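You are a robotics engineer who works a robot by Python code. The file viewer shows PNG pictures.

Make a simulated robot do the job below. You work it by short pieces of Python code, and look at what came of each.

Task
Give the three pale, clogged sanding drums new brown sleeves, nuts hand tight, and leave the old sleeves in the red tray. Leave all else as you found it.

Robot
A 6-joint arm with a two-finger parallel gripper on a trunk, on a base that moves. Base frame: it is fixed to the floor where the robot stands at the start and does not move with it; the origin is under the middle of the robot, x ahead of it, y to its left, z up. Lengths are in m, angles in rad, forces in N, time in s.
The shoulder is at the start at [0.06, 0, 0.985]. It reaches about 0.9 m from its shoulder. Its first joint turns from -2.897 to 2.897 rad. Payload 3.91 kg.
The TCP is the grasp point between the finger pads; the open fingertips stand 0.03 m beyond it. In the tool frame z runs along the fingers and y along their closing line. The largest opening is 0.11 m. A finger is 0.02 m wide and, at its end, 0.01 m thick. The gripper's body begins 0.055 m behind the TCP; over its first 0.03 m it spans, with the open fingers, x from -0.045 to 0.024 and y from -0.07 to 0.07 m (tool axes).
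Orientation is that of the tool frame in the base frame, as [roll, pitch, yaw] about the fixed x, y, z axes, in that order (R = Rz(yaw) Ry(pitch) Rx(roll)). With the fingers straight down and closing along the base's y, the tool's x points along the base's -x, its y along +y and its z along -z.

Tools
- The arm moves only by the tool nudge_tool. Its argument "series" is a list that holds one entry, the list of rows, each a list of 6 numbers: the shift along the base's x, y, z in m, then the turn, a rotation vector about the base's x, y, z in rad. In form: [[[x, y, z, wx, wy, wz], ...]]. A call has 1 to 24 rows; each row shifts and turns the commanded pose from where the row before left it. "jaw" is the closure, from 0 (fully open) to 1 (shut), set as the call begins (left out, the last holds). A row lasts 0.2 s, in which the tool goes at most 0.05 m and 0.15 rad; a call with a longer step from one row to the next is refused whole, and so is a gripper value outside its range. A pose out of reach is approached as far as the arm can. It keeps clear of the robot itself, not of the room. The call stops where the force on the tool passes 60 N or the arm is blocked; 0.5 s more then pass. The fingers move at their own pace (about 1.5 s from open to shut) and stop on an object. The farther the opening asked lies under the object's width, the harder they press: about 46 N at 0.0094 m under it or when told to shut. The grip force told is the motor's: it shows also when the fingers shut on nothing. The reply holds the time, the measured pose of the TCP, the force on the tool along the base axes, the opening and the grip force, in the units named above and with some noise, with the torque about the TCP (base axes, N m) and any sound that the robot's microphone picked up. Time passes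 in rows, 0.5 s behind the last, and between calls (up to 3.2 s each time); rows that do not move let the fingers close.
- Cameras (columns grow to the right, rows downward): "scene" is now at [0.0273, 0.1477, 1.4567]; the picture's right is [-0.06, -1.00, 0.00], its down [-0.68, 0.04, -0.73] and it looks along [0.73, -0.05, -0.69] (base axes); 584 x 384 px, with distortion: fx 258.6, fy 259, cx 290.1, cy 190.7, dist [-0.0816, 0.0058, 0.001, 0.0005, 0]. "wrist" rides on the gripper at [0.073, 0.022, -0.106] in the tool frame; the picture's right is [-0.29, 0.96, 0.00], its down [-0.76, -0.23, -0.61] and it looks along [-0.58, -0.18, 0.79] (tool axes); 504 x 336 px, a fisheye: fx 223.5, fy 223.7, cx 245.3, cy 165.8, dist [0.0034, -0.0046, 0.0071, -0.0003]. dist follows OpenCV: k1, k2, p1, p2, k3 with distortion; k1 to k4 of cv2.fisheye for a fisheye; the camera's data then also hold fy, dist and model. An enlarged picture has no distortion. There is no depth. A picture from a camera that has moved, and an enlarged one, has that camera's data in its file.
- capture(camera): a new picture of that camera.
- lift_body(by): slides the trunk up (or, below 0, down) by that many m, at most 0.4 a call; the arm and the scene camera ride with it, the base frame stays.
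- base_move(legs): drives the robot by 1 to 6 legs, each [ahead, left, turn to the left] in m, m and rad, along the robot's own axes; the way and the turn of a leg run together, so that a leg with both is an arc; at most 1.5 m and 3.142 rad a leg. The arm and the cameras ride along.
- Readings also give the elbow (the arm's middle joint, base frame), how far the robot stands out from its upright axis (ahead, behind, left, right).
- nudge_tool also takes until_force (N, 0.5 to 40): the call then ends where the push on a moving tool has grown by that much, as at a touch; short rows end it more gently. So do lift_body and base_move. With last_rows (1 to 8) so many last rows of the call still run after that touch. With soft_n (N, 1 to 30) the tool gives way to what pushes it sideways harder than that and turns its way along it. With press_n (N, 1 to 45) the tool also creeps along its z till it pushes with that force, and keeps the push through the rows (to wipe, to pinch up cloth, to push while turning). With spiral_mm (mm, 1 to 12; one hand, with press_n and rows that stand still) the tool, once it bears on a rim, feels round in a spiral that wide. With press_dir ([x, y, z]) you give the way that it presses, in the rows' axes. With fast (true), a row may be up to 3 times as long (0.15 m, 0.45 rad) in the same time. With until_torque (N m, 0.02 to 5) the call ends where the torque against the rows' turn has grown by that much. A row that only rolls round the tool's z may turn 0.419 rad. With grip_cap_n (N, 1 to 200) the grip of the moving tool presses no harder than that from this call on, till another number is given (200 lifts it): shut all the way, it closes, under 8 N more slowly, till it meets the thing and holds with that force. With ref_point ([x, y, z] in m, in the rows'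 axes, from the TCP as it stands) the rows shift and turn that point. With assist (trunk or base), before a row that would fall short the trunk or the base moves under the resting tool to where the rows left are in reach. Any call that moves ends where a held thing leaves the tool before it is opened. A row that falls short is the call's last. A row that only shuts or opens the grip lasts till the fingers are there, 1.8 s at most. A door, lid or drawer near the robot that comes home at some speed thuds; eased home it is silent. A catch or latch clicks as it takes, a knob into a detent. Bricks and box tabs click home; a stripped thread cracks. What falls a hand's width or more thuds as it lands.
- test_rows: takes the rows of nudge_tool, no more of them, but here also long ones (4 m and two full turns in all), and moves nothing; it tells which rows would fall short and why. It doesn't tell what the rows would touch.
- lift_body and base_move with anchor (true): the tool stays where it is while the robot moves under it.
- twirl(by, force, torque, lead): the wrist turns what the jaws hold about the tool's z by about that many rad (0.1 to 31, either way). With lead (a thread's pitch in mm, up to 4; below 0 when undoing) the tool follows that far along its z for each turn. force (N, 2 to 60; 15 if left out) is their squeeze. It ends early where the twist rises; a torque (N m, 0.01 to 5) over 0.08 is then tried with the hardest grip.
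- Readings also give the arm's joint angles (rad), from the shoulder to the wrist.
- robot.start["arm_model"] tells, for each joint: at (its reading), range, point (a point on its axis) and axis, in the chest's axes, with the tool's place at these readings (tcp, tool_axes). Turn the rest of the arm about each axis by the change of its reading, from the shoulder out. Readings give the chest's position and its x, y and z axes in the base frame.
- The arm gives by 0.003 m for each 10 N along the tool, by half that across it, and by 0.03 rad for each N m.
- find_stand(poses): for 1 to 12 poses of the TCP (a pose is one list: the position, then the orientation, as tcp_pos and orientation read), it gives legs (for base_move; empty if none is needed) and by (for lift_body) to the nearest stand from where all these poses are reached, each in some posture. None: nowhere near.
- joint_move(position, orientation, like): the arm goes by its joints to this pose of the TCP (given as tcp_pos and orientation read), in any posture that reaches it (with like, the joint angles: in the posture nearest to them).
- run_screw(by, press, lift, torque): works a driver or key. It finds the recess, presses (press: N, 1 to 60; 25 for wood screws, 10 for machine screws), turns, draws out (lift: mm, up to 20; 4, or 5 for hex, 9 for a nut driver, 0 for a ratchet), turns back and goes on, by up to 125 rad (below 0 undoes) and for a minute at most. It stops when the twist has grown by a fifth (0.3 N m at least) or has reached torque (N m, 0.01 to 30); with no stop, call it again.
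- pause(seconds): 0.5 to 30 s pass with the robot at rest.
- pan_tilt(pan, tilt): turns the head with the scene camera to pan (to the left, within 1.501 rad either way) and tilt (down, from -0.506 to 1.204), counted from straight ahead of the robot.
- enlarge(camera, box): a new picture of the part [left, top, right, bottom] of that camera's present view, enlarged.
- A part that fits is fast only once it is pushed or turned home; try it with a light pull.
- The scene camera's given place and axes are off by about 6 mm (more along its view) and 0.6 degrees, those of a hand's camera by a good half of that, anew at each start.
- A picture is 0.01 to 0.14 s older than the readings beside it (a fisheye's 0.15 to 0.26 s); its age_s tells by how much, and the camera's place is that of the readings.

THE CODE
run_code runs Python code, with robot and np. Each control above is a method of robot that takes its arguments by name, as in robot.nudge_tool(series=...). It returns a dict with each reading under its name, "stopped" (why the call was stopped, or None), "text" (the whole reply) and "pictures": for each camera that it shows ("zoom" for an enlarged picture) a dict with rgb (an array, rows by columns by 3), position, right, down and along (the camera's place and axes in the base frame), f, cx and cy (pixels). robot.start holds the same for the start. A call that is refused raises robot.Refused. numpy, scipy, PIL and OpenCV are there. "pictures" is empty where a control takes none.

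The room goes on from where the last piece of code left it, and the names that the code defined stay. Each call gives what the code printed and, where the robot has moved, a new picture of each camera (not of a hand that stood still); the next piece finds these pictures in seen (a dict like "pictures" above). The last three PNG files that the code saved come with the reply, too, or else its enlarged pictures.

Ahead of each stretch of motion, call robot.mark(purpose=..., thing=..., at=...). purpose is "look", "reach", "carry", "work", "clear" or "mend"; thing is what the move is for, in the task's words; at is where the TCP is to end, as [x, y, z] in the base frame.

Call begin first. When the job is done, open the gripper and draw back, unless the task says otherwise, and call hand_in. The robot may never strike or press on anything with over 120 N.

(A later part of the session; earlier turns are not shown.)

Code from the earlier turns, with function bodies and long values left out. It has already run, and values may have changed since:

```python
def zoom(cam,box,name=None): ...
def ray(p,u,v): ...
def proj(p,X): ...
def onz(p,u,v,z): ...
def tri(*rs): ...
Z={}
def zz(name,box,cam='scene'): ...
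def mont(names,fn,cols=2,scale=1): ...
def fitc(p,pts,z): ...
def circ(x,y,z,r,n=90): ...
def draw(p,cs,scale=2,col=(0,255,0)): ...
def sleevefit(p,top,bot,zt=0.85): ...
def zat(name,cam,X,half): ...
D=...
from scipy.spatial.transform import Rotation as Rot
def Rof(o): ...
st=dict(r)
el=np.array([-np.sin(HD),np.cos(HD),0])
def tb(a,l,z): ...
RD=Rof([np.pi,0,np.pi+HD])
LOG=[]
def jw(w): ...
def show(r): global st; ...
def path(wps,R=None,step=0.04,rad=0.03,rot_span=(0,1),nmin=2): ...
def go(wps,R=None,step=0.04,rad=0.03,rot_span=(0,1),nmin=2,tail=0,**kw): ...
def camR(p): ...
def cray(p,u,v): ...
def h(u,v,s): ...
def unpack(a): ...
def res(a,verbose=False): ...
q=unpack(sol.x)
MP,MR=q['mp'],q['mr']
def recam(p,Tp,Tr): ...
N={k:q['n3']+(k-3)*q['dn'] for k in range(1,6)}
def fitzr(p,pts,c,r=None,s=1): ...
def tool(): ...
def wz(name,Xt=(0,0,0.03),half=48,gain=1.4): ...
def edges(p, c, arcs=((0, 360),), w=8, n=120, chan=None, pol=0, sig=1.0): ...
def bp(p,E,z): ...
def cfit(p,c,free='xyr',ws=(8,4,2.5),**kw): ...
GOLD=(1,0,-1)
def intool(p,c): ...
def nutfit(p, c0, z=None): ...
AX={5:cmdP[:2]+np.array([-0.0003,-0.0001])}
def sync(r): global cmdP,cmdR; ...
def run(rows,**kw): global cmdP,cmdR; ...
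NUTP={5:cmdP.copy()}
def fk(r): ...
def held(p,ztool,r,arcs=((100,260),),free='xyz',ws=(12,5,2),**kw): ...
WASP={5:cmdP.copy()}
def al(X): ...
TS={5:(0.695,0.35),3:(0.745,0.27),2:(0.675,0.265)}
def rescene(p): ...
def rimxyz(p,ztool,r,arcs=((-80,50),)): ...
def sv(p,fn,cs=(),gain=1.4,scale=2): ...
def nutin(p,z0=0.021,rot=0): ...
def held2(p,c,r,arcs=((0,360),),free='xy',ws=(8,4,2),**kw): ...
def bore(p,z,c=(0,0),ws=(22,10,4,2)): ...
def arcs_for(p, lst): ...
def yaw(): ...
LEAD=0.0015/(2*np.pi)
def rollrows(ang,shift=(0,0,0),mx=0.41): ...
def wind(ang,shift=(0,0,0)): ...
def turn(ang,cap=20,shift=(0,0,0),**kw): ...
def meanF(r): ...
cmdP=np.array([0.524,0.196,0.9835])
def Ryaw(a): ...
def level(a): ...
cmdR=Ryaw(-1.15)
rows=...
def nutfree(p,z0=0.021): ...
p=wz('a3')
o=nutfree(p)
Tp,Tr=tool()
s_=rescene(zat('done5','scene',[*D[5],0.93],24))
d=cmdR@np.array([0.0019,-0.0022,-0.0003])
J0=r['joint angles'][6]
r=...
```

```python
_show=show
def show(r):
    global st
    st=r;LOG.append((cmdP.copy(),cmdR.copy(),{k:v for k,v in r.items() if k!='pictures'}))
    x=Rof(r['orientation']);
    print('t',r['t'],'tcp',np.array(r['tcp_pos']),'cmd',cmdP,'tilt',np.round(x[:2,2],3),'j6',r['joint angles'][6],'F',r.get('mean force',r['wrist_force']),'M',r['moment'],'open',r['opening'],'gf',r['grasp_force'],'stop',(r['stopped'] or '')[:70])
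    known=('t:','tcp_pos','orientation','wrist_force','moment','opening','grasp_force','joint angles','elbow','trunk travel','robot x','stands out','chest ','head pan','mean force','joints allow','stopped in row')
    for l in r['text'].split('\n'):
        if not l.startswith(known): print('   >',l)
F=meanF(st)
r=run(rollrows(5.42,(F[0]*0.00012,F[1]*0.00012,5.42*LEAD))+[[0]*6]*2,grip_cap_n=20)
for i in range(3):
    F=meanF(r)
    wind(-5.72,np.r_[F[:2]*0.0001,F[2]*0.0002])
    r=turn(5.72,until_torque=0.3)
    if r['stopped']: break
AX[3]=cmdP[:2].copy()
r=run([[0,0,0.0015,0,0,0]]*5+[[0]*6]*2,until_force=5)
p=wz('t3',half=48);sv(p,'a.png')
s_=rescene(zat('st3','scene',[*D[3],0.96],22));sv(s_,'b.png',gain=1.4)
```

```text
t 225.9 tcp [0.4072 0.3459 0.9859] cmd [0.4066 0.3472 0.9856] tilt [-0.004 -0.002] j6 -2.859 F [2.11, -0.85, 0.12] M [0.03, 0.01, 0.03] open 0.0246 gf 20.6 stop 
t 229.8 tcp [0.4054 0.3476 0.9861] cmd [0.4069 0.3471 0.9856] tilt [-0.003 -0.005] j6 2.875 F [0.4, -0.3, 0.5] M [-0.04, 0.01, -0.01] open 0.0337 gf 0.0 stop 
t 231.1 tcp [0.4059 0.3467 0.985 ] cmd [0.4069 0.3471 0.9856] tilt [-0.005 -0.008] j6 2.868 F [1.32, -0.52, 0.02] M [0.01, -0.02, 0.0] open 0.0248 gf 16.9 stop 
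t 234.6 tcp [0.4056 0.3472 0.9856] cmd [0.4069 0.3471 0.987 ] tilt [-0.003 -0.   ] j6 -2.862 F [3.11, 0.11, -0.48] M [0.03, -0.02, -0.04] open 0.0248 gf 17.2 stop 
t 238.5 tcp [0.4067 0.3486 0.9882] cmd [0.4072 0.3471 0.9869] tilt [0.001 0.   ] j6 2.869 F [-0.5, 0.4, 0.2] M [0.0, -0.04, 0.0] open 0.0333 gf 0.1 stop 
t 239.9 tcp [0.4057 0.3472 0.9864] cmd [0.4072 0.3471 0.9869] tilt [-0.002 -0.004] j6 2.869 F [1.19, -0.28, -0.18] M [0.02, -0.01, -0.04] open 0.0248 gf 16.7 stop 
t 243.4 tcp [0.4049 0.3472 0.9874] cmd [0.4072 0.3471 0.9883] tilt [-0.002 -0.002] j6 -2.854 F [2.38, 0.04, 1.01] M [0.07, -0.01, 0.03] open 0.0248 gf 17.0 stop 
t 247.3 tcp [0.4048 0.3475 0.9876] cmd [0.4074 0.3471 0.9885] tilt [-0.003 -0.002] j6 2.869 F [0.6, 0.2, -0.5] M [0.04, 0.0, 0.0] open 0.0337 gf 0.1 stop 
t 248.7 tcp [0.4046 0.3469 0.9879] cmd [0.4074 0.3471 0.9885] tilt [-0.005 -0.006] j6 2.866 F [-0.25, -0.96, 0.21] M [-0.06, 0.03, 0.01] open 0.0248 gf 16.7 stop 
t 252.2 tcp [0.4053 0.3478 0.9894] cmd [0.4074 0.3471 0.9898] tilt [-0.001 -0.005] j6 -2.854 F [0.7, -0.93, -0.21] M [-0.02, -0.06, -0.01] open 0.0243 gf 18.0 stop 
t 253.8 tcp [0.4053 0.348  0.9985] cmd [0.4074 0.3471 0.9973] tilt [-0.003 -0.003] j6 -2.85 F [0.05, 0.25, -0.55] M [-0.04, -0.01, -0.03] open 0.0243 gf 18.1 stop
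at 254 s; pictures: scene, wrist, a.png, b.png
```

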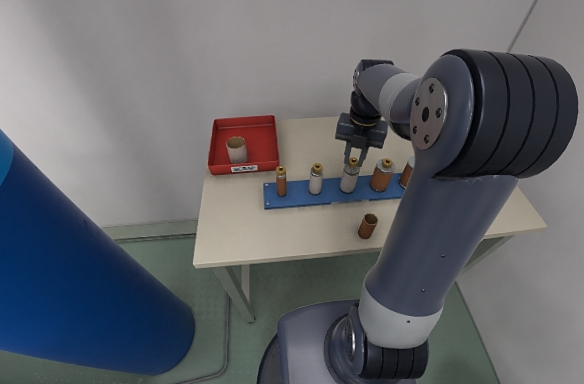

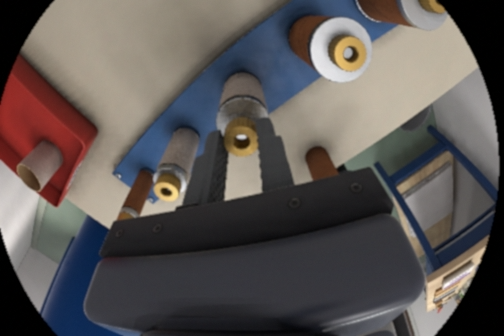

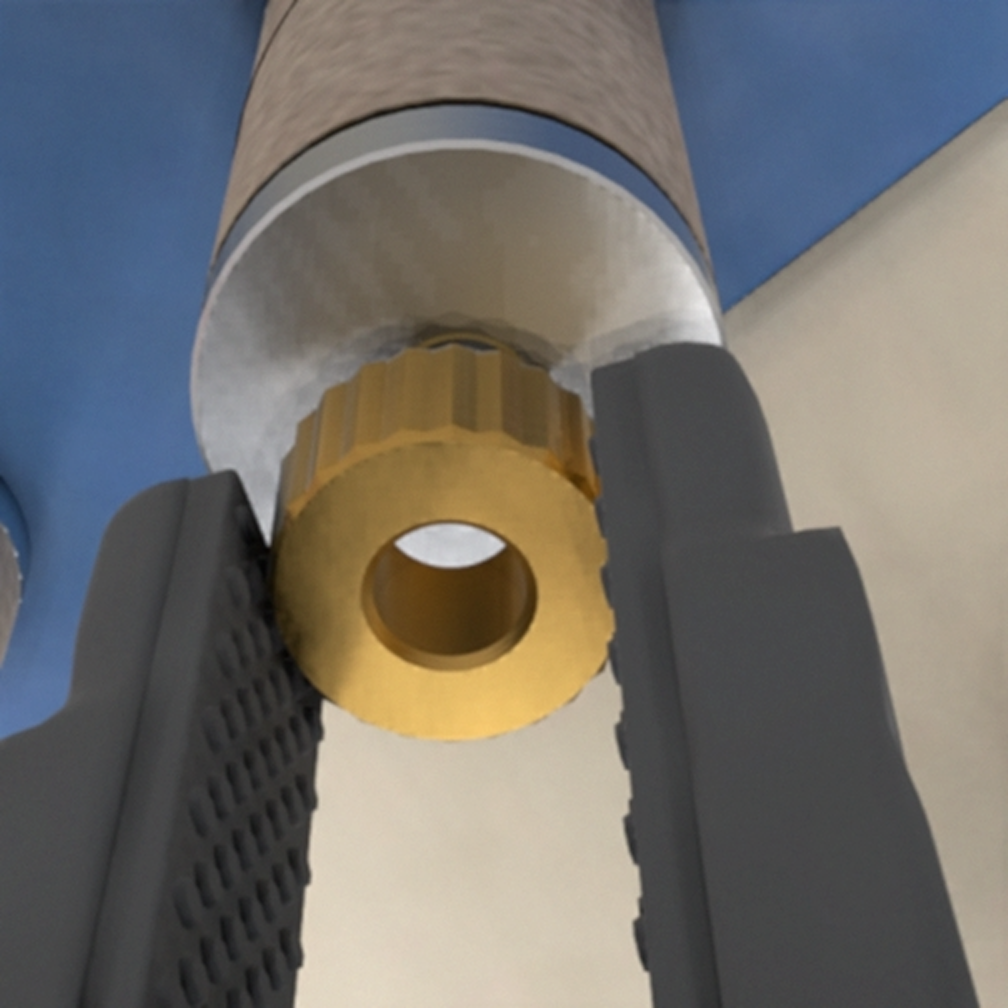

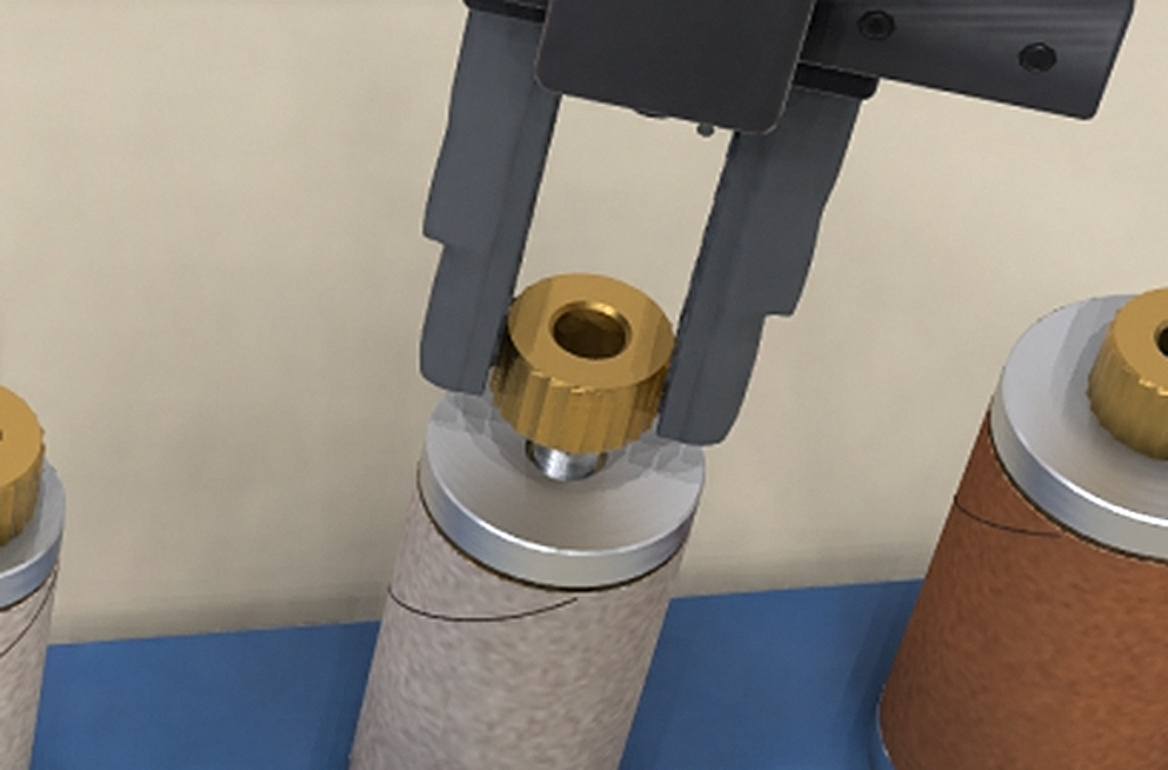

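```python
import inspect
def path(wps,R=None,step=0.04,rad=0.03,rot_span=(0,1),nmin=2):
    P=[cmdP.copy()]+[np.array(w,float) for w in wps]
    pts=[P[0]]
    for i in range(1,len(P)-1):
        a,b,c=P[i-1],P[i],P[i+1];la=np.linalg.norm(b-a);lc=np.linalg.norm(c-b)
        if la<1e-6 or lc<1e-6: continue
        r_=min(rad,la/2,lc/2);p0=b+(a-b)/la*r_;p2=b+(c-b)/lc*r_
        for t in np.linspace(0,1,9): pts.append((1-t)**2*p0+2*t*(1-t)*b+t*t*p2)
    pts.append(P[-1]);pts=np.array(pts)
    s=np.r_[0,np.cumsum(np.linalg.norm(np.diff(pts,axis=0),axis=1))];L=s[-1]
    rv=np.zeros(3) if R is None else Rot.from_matrix(R@cmdR.T).as_rotvec()
    ang=np.linalg.norm(rv);lim=0.32 if np.abs(rv[:2]).max()<1e-6 else 0.145
    for n in range(nmin,200):
        w=np.minimum(1,np.minimum(np.arange(1,n+1)/2.5,np.arange(n,0,-1)/3.0));u=np.r_[0,np.cumsum(w)/w.sum()]
        ur=np.clip((u-rot_span[0])/(rot_span[1]-rot_span[0]),0,1)
        if np.diff(u).max()*L<=step and np.diff(ur).max()*ang<=lim: break
    Q=np.stack([np.interp(u*L,s,pts[:,k]) for k in range(3)],-1) if L>0 else np.tile(pts[0],(n+1,1))
    return [[*map(float,Q[i+1]-Q[i]),*map(float,rv*(ur[i+1]-ur[i]))] for i in range(n)]
def drift(k=6):
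    e=np.array([np.array(l[2]['tcp_pos'])-l[0] for l in LOG[-k:]]);return e.mean(0)
e=drift();print('drift',e);cmdP=cmdP+e;AX[3]=AX[3]+e[:2]
PN=tb(0.428,0.175,0);PW=tb(0.428,0.10,0)
robot.mark(purpose='carry',thing='nut of the middle pale drum',at=list(PN+[0,0,0.885]))
r=go([cmdP+[0,0,0.022],PN+[0,0,1.01],PN+[0,0,0.893]],R=RD,step=0.035,rad=0.035,rot_span=(0.02,0.75))
r=run([[0,0,-0.002,0,0,0]]*8,until_force=3)
NUTP[3]=cmdP.copy()
```

```text
drift [-0.0022  0.0003 -0.0003]
Traceback (most recent call last):
  File "code59", line 26, in <module>
    r=go([cmdP+[0,0,0.022],PN+[0,0,1.01],PN+[0,0,0.893]],R=RD,step=0.035,rad=0.035,rot_span=(0.02,0.75))
  File "code14", line 44, in go
    return run(path(wps,R,step,rad,rot_span,nmin)+[[0]*6]*tail,**kw)
  File "code27", line 6, in run
    r=robot.nudge_tool(series=[ch],**kw)
Refused: row 2 steps farther than a row can; nothing moved
at 254 s; pictures: scene, wrist
```

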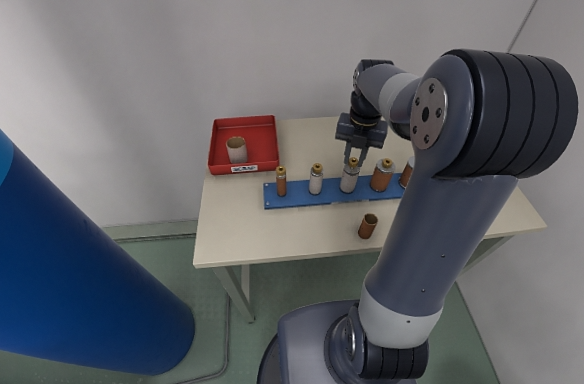

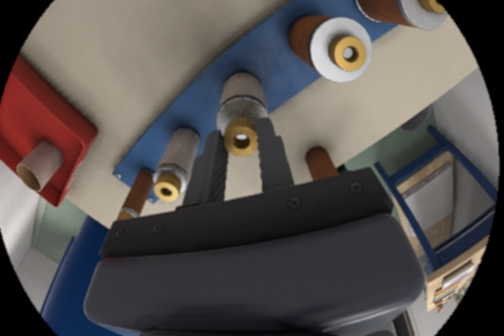

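```python
def path(wps,R=None,step=0.04,rad=0.03,rot_span=(0,1),nmin=2):
    P=[cmdP.copy()]+[np.array(w,float) for w in wps]
    pts=[P[0]]
    for i in range(1,len(P)-1):
        a,b,c=P[i-1],P[i],P[i+1];la=np.linalg.norm(b-a);lc=np.linalg.norm(c-b)
        if la<1e-6 or lc<1e-6: continue
        r_=min(rad,la/2,lc/2);p0=b+(a-b)/la*r_;p2=b+(c-b)/lc*r_
        for t in np.linspace(0,1,9): pts.append((1-t)**2*p0+2*t*(1-t)*b+t*t*p2)
    pts.append(P[-1]);pts=np.array(pts)
    s=np.r_[0,np.cumsum(np.linalg.norm(np.diff(pts,axis=0),axis=1))];L=s[-1]
    rv=np.zeros(3) if R is None else Rot.from_matrix(R@cmdR.T).as_rotvec()
    ang=np.linalg.norm(rv)
    for n in range(nmin,200):
        w=np.minimum(1,np.minimum(np.arange(1,n+1)/2.5,np.arange(n,0,-1)/3.0));u=np.r_[0,np.cumsum(w)/w.sum()]
        ur=np.clip((np.arange(n+1)/n-rot_span[0])/(rot_span[1]-rot_span[0]),0,1)
        if np.diff(u).max()*L<=step and np.diff(ur).max()*ang<=0.148: break
    Q=np.stack([np.interp(u*L,s,pts[:,k]) for k in range(3)],-1) if L>0 else np.tile(pts[0],(n+1,1))
    return [[*map(float,Q[i+1]-Q[i]),*map(float,rv*(ur[i+1]-ur[i]))] for i in range(n)]
rows=path([cmdP+[0,0,0.022],PN+[0,0,1.01],PN+[0,0,0.893]],R=RD,step=0.035,rad=0.035,rot_span=(0,0.88));print(len(rows))
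r=run(rows)
r=run([[0,0,-0.002,0,0,0]]*8,until_force=3)
NUTP[3]=cmdP.copy()
```

```text
22
t 258.8 tcp [0.2333 0.4014 0.8934] cmd [0.232 0.4   0.893] tilt [-0.003  0.   ] j6 0.304 F [0.0, -0.2, -0.2] M [0.01, -0.02, -0.02] open 0.0243 gf 18.2 stop 
t 260.6 tcp [0.2345 0.4006 0.8852] cmd [0.232  0.4    0.8852] tilt [-0.003  0.   ] j6 0.304 F [0.0, -0.1, 0.0] M [0.0, 0.03, 0.02] open 0.0243 gf 18.3 stop stopped in row 6: the force on the tool changed by as much as was aske
at 261 s; pictures: scene, wrist
```

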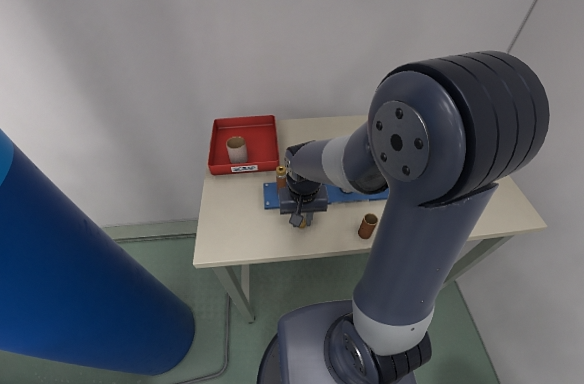

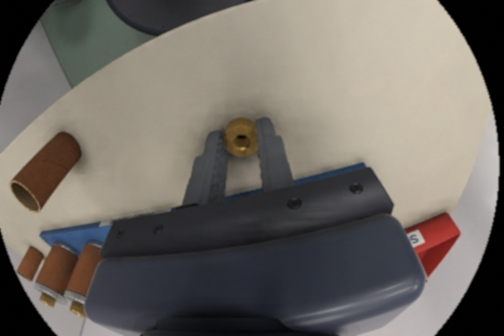

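```python
RW={5:0.0288,3:0.0208,2:0.0168}
robot.mark(purpose='reach',thing='washer of the middle pale drum',at=[*AX[3],0.974])
rows=[[0]*6]*2+path([cmdP+[0,0,0.125],[*AX[3],1.01],[*AX[3],0.974]],step=0.035,rad=0.03)
r=run(rows+[[0]*6],jaw=jw(0.058))
def washin(k,name,z0=0.024):
    p=wz(name,half=52)
    o=held(p,z0,RW[k],((100,260),),ws=(25,10,5,2));print('far arc',o)
    hb=held2(p,o[0],RW[k],arcs=((100,260),(-60,60)),free='xyr',ws=(4,2));print('all',hb)
    Tp,Tr=p['tool'];return p,o[0],[(*(Tp+Tr@o[0]),RW[k])]
p,c,cs=washin(3,'w3')
print('seam',held2(p,c+[0,0,0.0075],RW[3],arcs=((-50,40),),free='z',pol=-1,ws=(6,3)))
sv(p,'a.png',cs)
s_=rescene(zat('sw3','scene',[*D[3],0.95],22));sv(s_,'b.png',gain=1.4)
```

```text
t 264.2 tcp [0.4043 0.3496 0.9733] cmd [0.4052 0.3474 0.974 ] tilt [-0.004 -0.001] j6 -0.113 F [0.2, -0.3, 0.3] M [0.02, 0.0, -0.03] open 0.0576 gf 0.0 stop 
far arc (array([-0.0002, -0.0023,  0.0273]), np.float64(0.0208), (0.04, 54))
all (array([-0.0001, -0.0023,  0.0273]), np.float64(0.02085478771521451), (0.024, 94))
seam (array([-0.0002, -0.0023,  0.0364]), np.float64(0.0208), (0.04, 30))
at 264 s; pictures: scene, wrist, a.png, b.png
```

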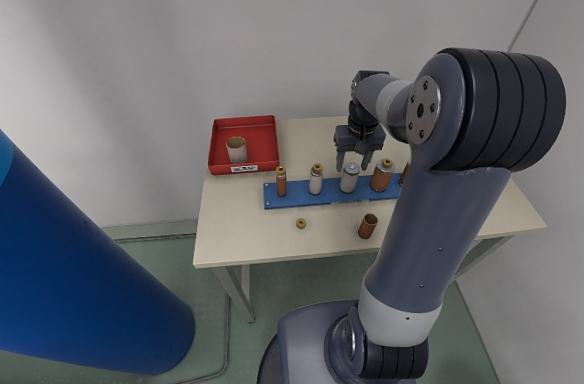

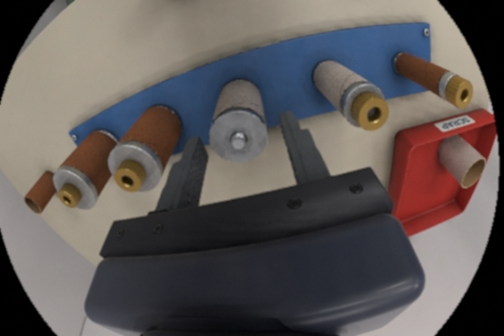

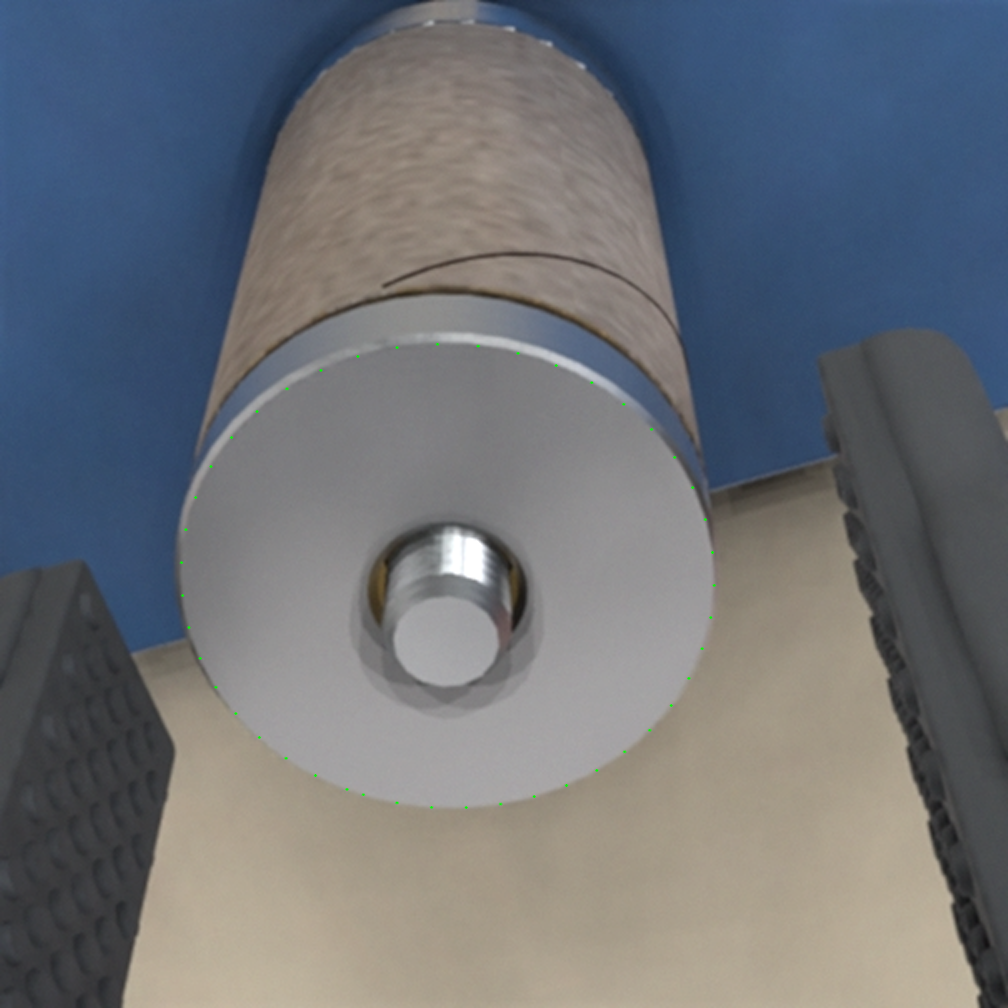

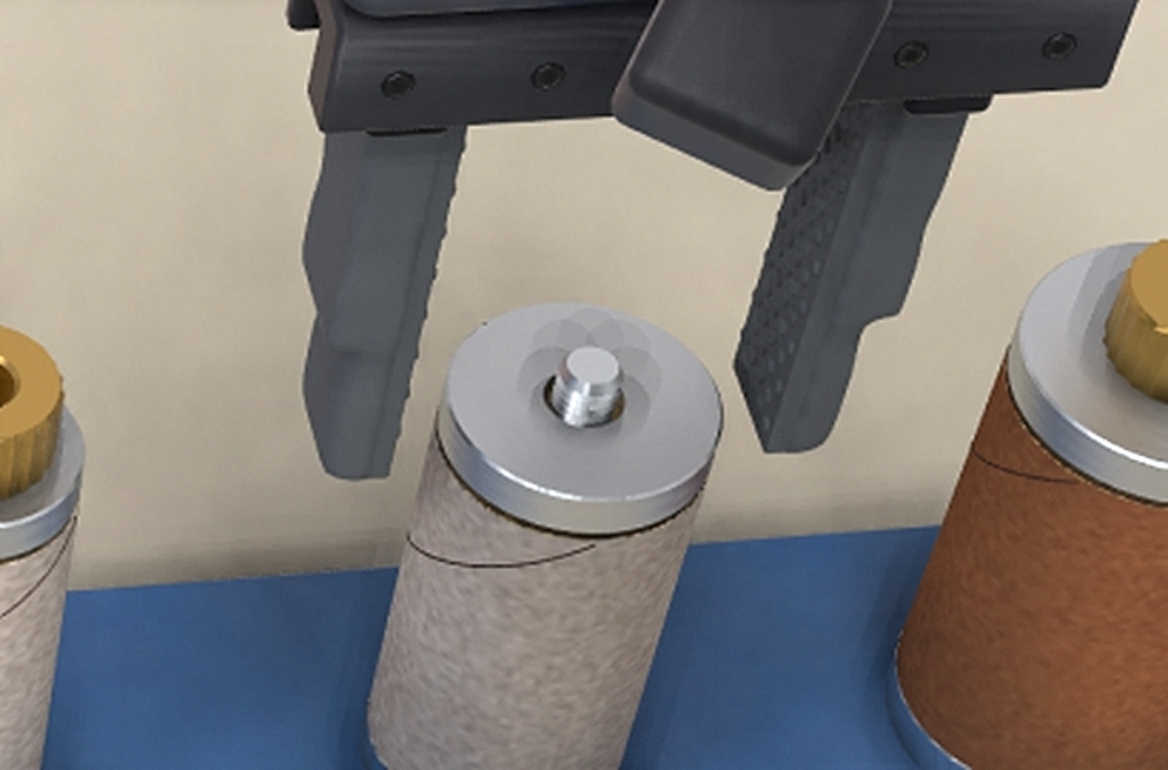

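```python
def nbr(ks,tag):
    Tp,Tr=tool();out={}
    for k in ks:
        X=np.r_[N[k][:2]+(AX[3]-N[3][:2]),0.9615]
        pf=dict(seen['wrist']) if False else robot.capture(camera='wrist')['pictures']['wrist']
        u,v=proj(recam(pf,Tp,Tr),X)[0]
        p=zz(tag+str(k),[int(u-24),int(v-24),int(u+24),int(v+24)],'wrist');p=recam(p,Tp,Tr);p['tool']=(Tp,Tr);Z[tag+str(k)]=p
        c=cfit(p,[*X,0.0124],free='xy',arcs=((120,240),),chan=GOLD,pol=-1,ws=(50,20,8))
        c=cfit(p,[*c[0][:3],0.0054],free='xy',ws=(14,6,3));out[k]=c[0];print(k,c)
        Z[tag+str(k)+'o']=dict(rgb=draw(p,[c[0]],1))
    mont([tag+str(k)+'o' for k in ks],'a.png',2,1.5)
    return out
o_=nbr((2,4),'nb')
Tp,Tr=tool();cz=(Tp+Tr@MP)[2];L=np.linalg.norm(o_[2][:2]-o_[4][:2]);print(L,2*np.linalg.norm(q['dn']))
zn=cz-(cz-0.9615)*2*np.linalg.norm(q['dn'])/L;print('nut top in tool z',Tp[2]-zn,'-> washer top',Tp[2]-zn+0.013)
```

```text
2 (array([0.3466, 0.4187, 0.9615, 0.0054]), 0.065, 120)
4 (array([0.4648, 0.2713, 0.9615, 0.0054]), 0.076, 120)
0.1888689281915719 0.18934172922623846
nut top in tool z 0.012806876956866553 -> washer top 0.02580687695686655
at 264 s; pictures: a.png
```

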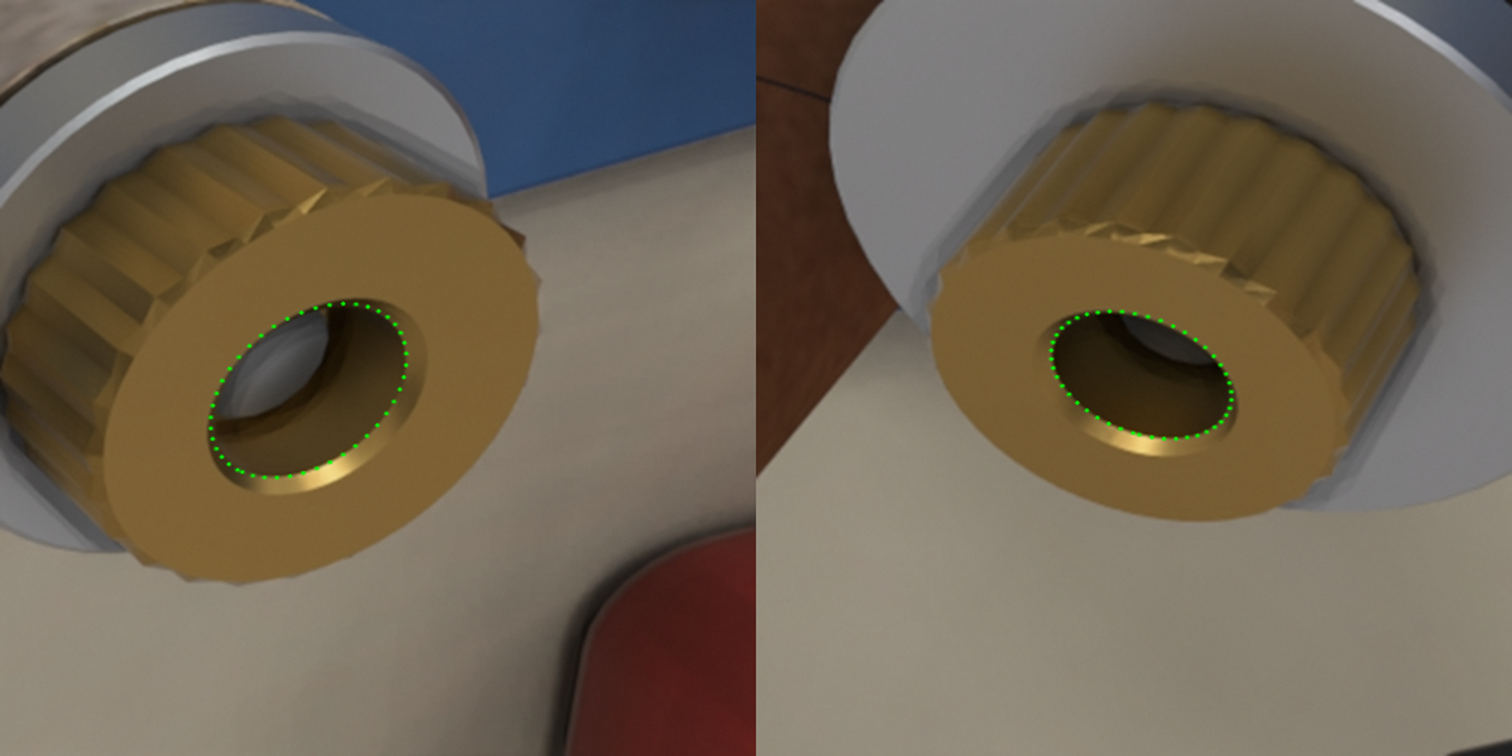

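```python
RW[3]=0.0206;RW[2]=0.0166
d=cmdR@np.array([0.0002,-0.0023,0.0022])
r=run([[*d/2,0,0,0]]*2+[[0]*6]*3,jaw=1.0,grip_cap_n=20)
AX[3]=cmdP[:2].copy()
robot.mark(purpose='carry',thing='washer of the middle pale drum',at=list(PW+[0,0,0.882]))
r=run([[0,0,0.004,0,0,0]]+[[0,0,0.005,0,0,0]]*3,until_force=10)
p=wz('w3l',half=52);sv(p,'a.png')
s_=rescene(zat('sw3l','scene',[*D[3],0.95],22));sv(s_,'b.png',gain=1.4)
```

```text
t 265.5 tcp [0.4062 0.3475 0.9717] cmd [0.4064 0.3455 0.9718] tilt [0.001 0.003] j6 -0.122 F [-0.19, 1.13, -0.08] M [0.09, 0.04, 0.03] open 0.0419 gf 17.0 stop 
t 266.8 tcp [0.4053 0.3461 0.991 ] cmd [0.4064 0.3455 0.9908] tilt [0.001 0.   ] j6 -0.12 F [0.6, 0.2, -0.7] M [0.01, -0.02, -0.01] open 0.0419 gf 17.8 stop
at 267 s; pictures: scene, wrist, a.png, b.png
```

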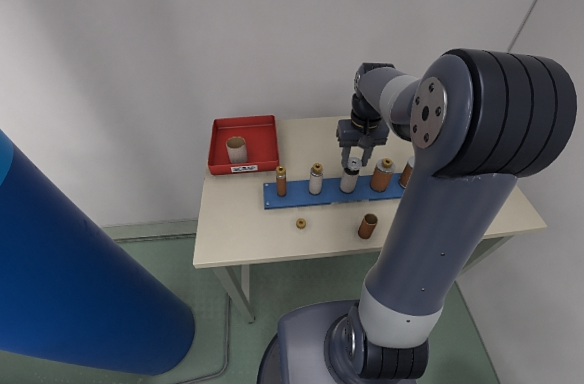

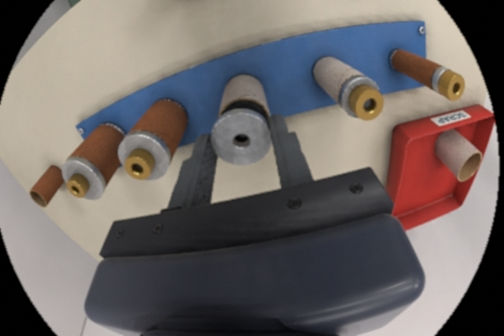

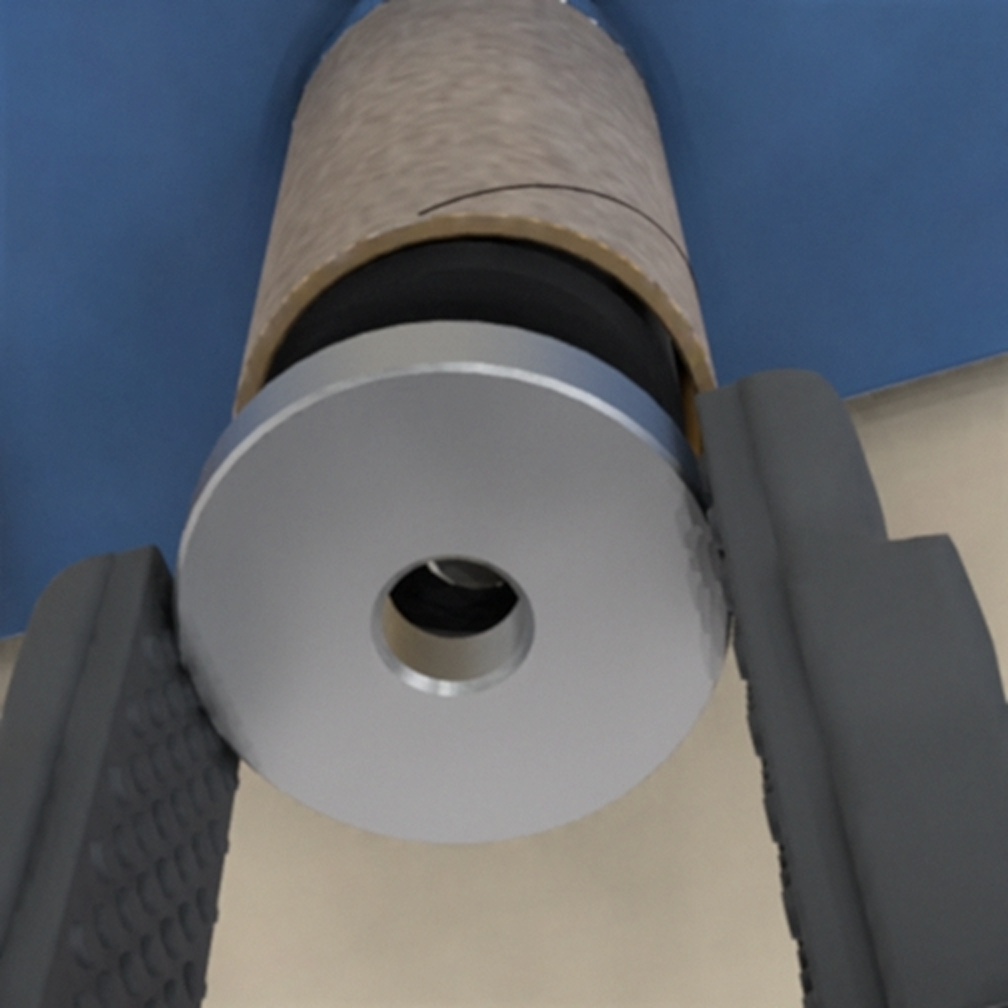

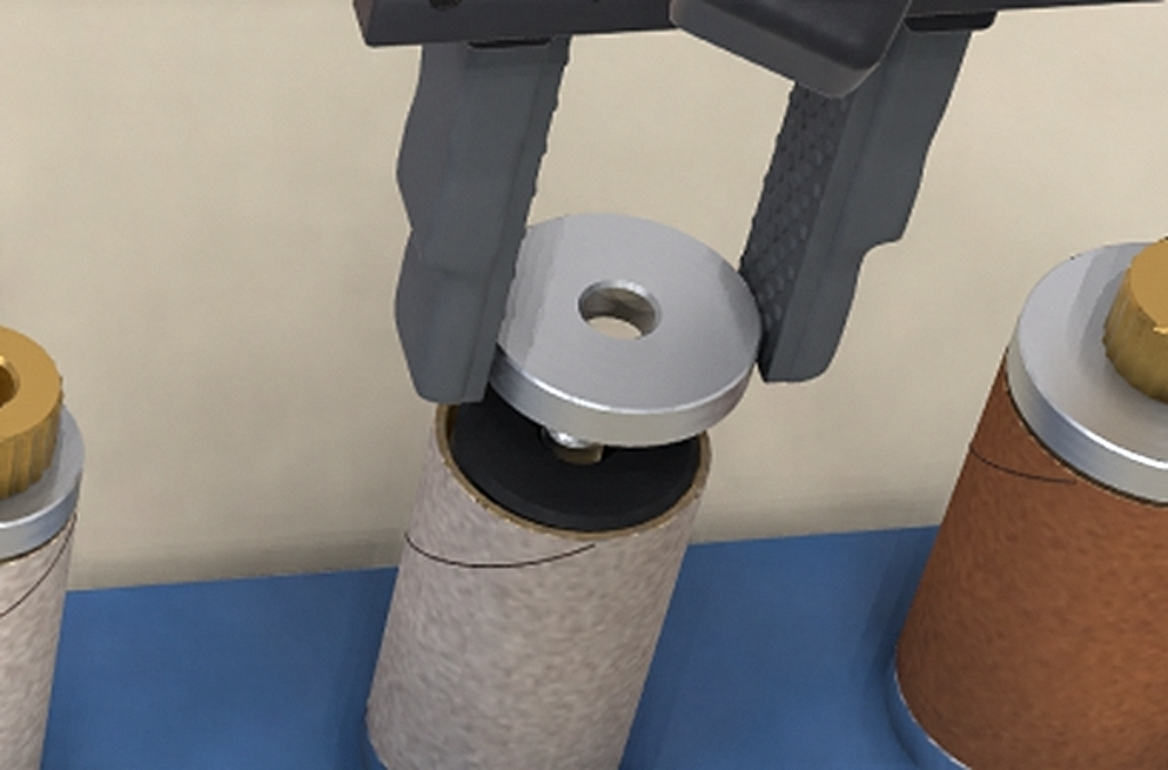

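```python
AX[3]=AX[3]+0.0014*el[:2]
r=go([cmdP+[0,0,0.02],PW+[0,0,1.005],PW+[0,0,0.889]],step=0.035,rad=0.035)
r=run([[0,0,-0.002,0,0,0]]*7,until_force=3)
WASP[3]=cmdP.copy()
p=wz('pw3',half=52);print(held(p,0.024,RW[3],((115,215),)),held(p,0.024,0.0053,((0,360),),free='xyr',ws=(10,4,2)))
assert r['stopped']
robot.mark(purpose='reach',thing='old sleeve of the middle pale drum',at=[*AX[3],0.940])
rows=[[0]*6]*2+path([cmdP+[0,0,0.12],[*AX[3],1.005],[*AX[3],0.940]],step=0.035,rad=0.03)
r=run(rows+[[0]*6]*2,jaw=jw(0.058))
RI={5:0.0272,3:0.0192,2:0.0152}
def rimin(k,name,z0=0.002,half=64):
    p=wz(name,Xt=(0,0,0.005),half=half)
    o=held(p,z0,RI[k]+0.0018,((105,255),),ws=(30,10,5,2))
    ci=held2(p,o[0],RI[k],free='xyz',pol=1,ws=(8,4,2));print('outer',o,'inner',ci)
    Tp,Tr=p['tool'];return p,ci[0],[(*(Tp+Tr@ci[0]),RI[k])]
p,c,cs=rimin(3,'s3');sv(p,'a.png',cs)
```

```text
t 269.1 tcp [0.2793 0.342  0.888 ] cmd [0.2778 0.3406 0.889 ] tilt [0.001 0.   ] j6 0.077 F [0.3, -0.5, -0.7] M [0.01, 0.03, 0.01] open 0.0419 gf 17.6 stop 
t 270.9 tcp [0.2786 0.341  0.8804] cmd [0.2778 0.3406 0.8804] tilt [0.002 0.002] j6 0.077 F [0.3, 0.7, 0.8] M [-0.03, -0.02, 0.01] open 0.0419 gf 17.2 stop stopped in row 7: the force on the tool changed by as much as was aske
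(array([0.0032, 0.0008, 0.018 ]), np.float64(0.0206), (0.007, 34)) (array([-0.0002, -0.0003,  0.024 ]), np.float64(0.0054517600932268515), (0.004, 120))
t 274.3 tcp [0.4057 0.3453 0.9389] cmd [0.4056 0.3466 0.94  ] tilt [0.002 0.002] j6 -0.119 F [0.29, -0.21, -0.39] M [0.0, 0.01, 0.02] open 0.0581 gf 0.0 stop 
outer (array([ 0.0002,  0.0004, -0.0019]), np.float64(0.020999999999999998), (0.001, 50)) inner (array([ 0.0024,  0.0011, -0.0064]), np.float64(0.0192), (0.121, 120))
at 274 s; pictures: scene, wrist, a.png
```

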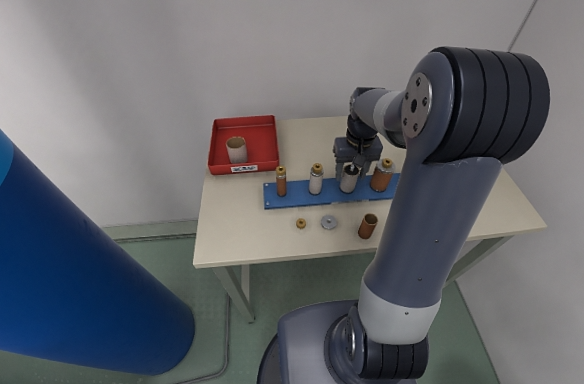

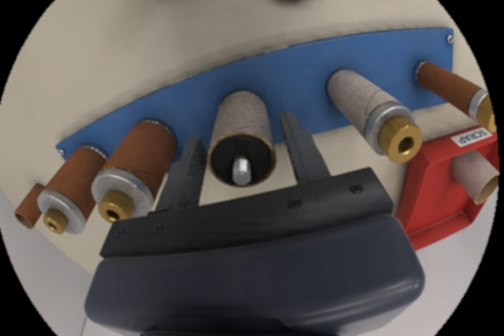

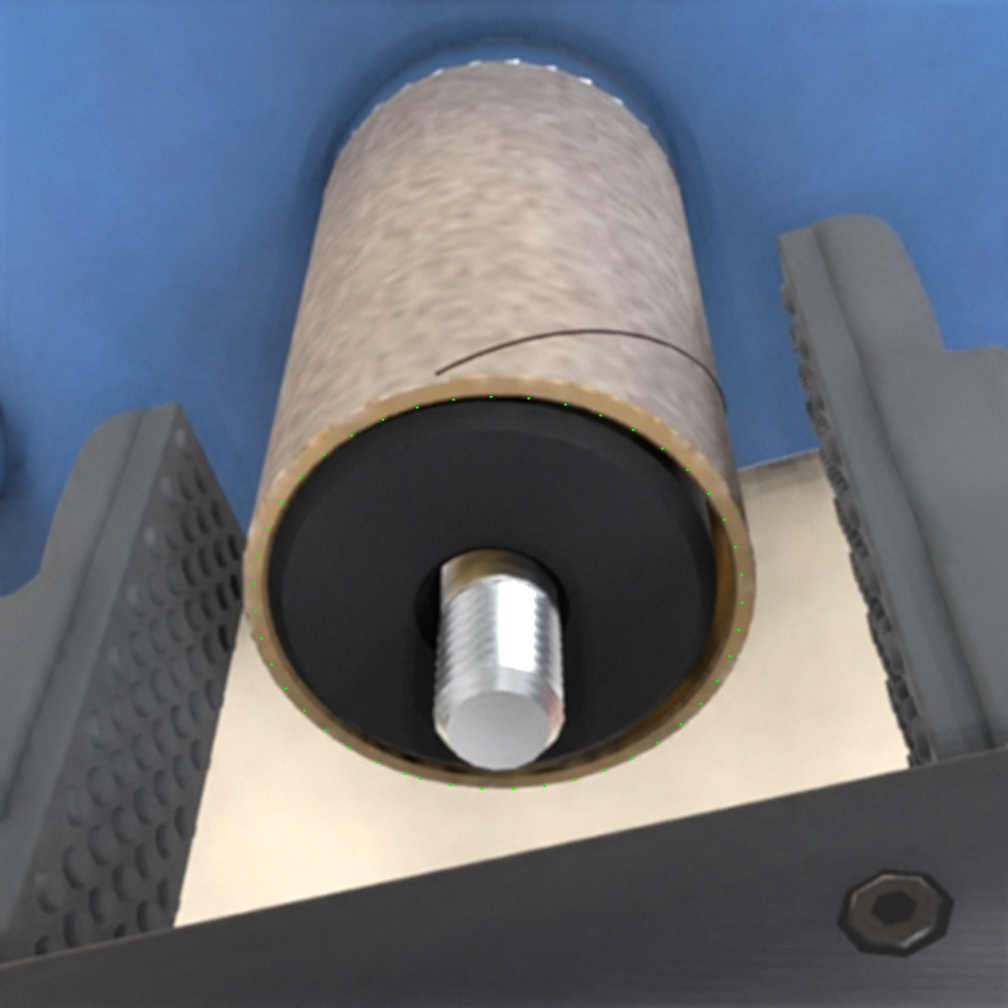

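```python
r=run([[0]*6]*4,jaw=1.0,grip_cap_n=15)
robot.mark(purpose='work',thing='old sleeve of the middle pale drum (pull off)',at=[*AX[3],1.05])
r=run([[0,0,0.004,0,0,0]]*4,until_force=12)
assert not r['stopped']
p=wz('s3l',Xt=(0,0,0.005),half=64);sv(p,'a.png')
print(held(p,-0.002,RI[3],((-80,80),),free='xy',ws=(8,3,2),pol=1))
```

```text
t 277.1 tcp [0.406  0.3452 0.9388] cmd [0.4056 0.3466 0.94  ] tilt [ 0. -0.] j6 -0.119 F [-0.08, 0.16, 0.85] M [0.03, 0.03, -0.02] open 0.0426 gf 12.4 stop 
t 278.2 tcp [0.4067 0.3463 0.9549] cmd [0.4056 0.3466 0.956 ] tilt [-0.    -0.003] j6 -0.119 F [-2.3, 0.8, -1.3] M [0.0, 0.05, -0.02] open 0.0426 gf 12.3 stop 
(array([-0.0004,  0.0004, -0.002 ]), np.float64(0.0192), (0.041, 54))
at 278 s; pictures: scene, wrist, a.png
```

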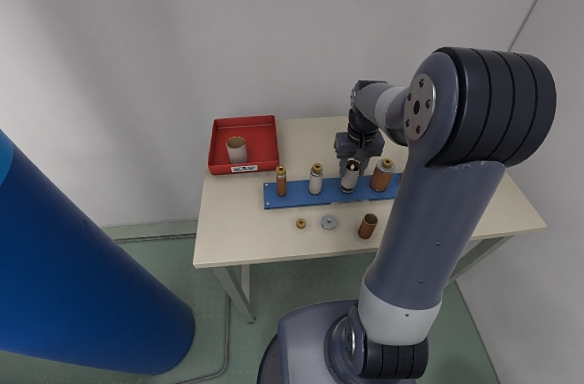

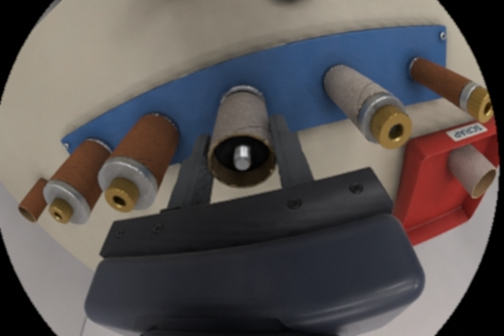

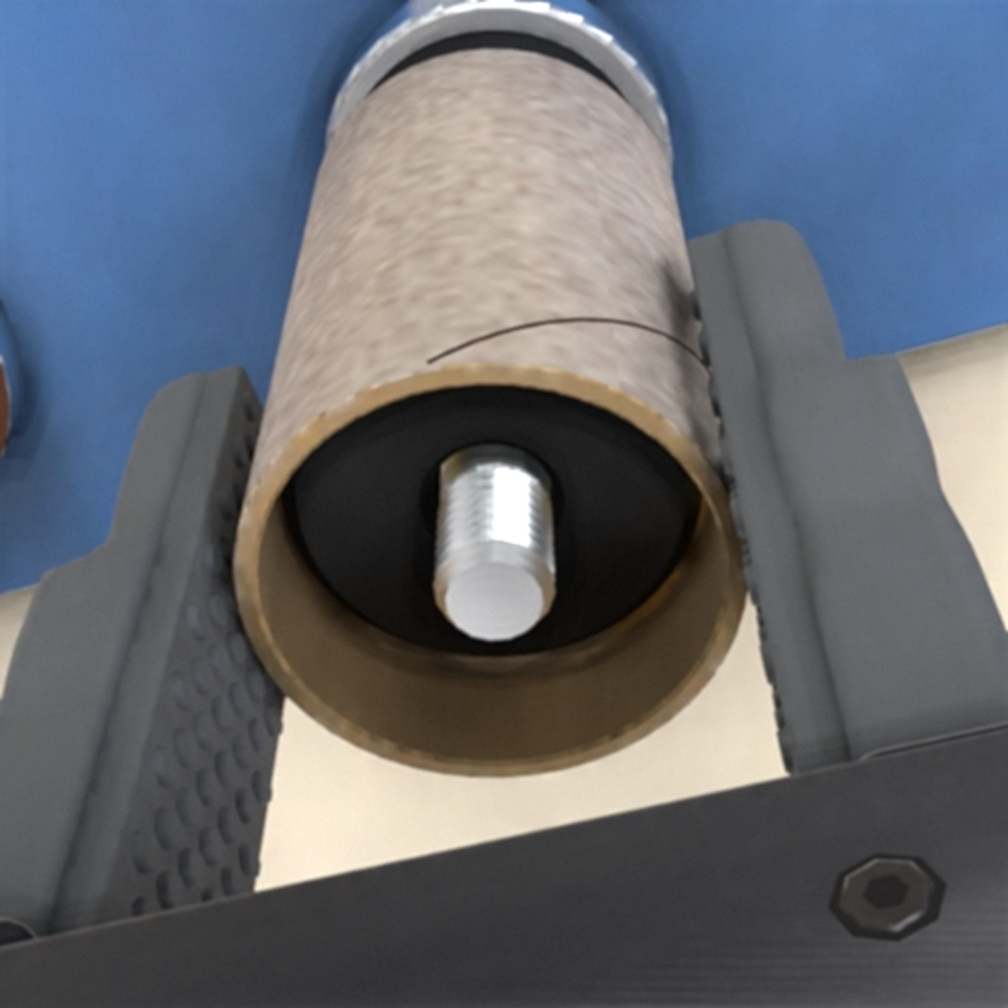

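```python
AX[3]=AX[3]+[-0.0007,0.0002]
r=run([[-0.0007,0.0002,0.004,0,0,0]]+[[0,0,0.012,0,0,0]]+[[0,0,0.018,0,0,0]]*3+[[0,0,0.012,0,0,0]])
s_=rescene(zat('ss3','scene',[*D[3],0.94],32));sv(s_,'b.png',gain=1.4)
```

```text
t 279.8 tcp [0.4061 0.3478 1.0375] cmd [0.4049 0.3468 1.038 ] tilt [ 0.002 -0.002] j6 -0.115 F [0.4, -0.4, -0.2] M [0.01, 0.04, 0.03] open 0.0426 gf 12.1 stop
at 280 s; pictures: scene, wrist, b.png
```

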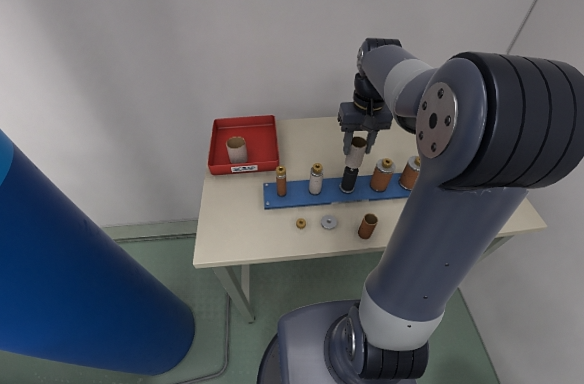

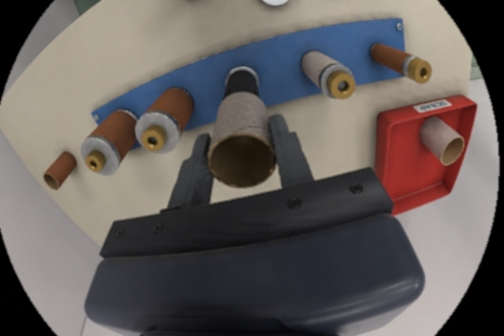

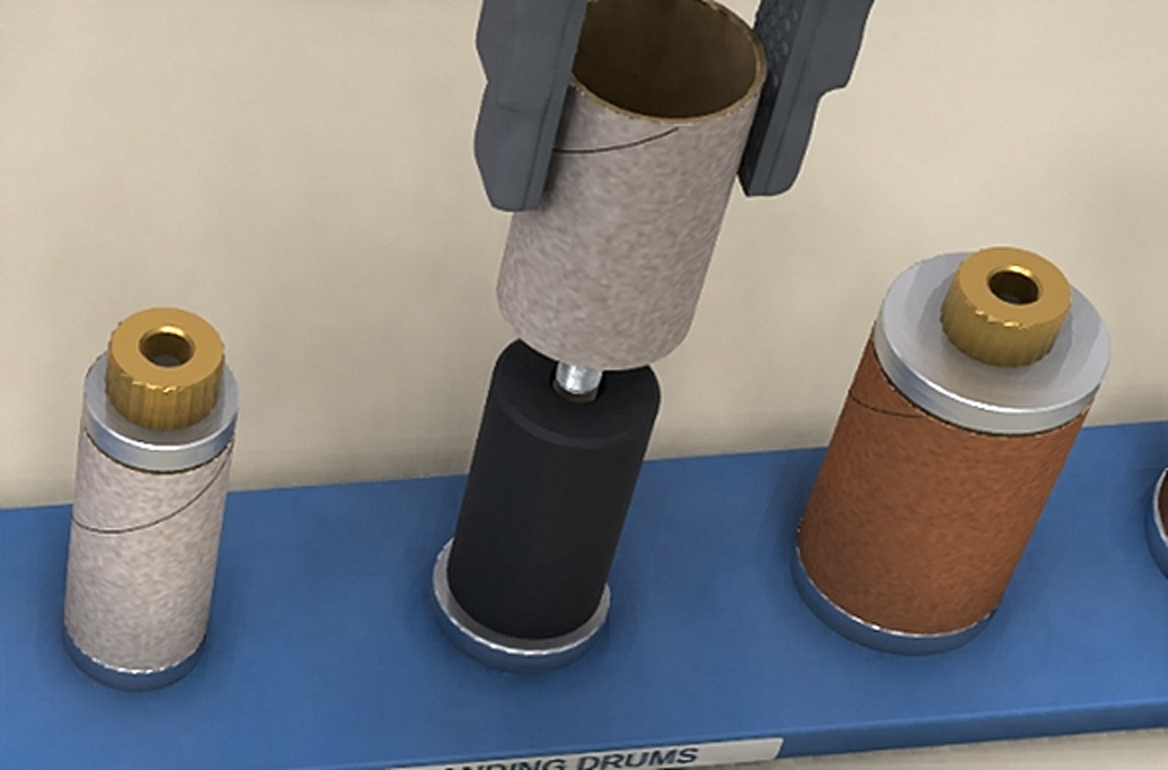

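```python
robot.mark(purpose='carry',thing='old sleeve of the middle pale drum, to the red tray',at=list(tb(*TS[3],0.924)))
rows=path([tb(0.61,0.09,1.045),tb(*TS[3],0.99),tb(*TS[3],0.934)],step=0.045,rad=0.028)
print(len(rows),robot.test_rows(series=[rows[:24]])['text'])
r=run(rows)
r=run([[0,0,-0.002,0,0,0]]*9,until_force=2.5)
a_=rescene(zat('sA3','scene',[0.651,0.056,0.89],24));cA=cfit(a_,[0.6511,0.056,0.923,0.0192],free='xyr',pol=1,ws=(14,6,3));print(cA);sv(a_,'a.png',[cA[0]])
```

```text
11 every row is in reach
t 282.9 tcp [0.4278 0.6683 0.935 ] cmd [0.425  0.6688 0.934 ] tilt [ 0.002 -0.003] j6 0.302 F [0.1, -0.1, -0.3] M [0.02, 0.0, -0.01] open 0.0426 gf 11.9 stop 
t 284.9 tcp [0.4261 0.6702 0.9226] cmd [0.425  0.6688 0.9226] tilt [ 0.001 -0.001] j6 0.304 F [-0.1, -0.1, 0.2] M [0.0, 0.01, -0.02] open 0.0426 gf 12.1 stop stopped in row 7: the force on the tool changed by as much as was aske
(array([0.6499, 0.0563, 0.923 , 0.0191]), 0.133, 120)
at 285 s; pictures: scene, wrist, a.png
```

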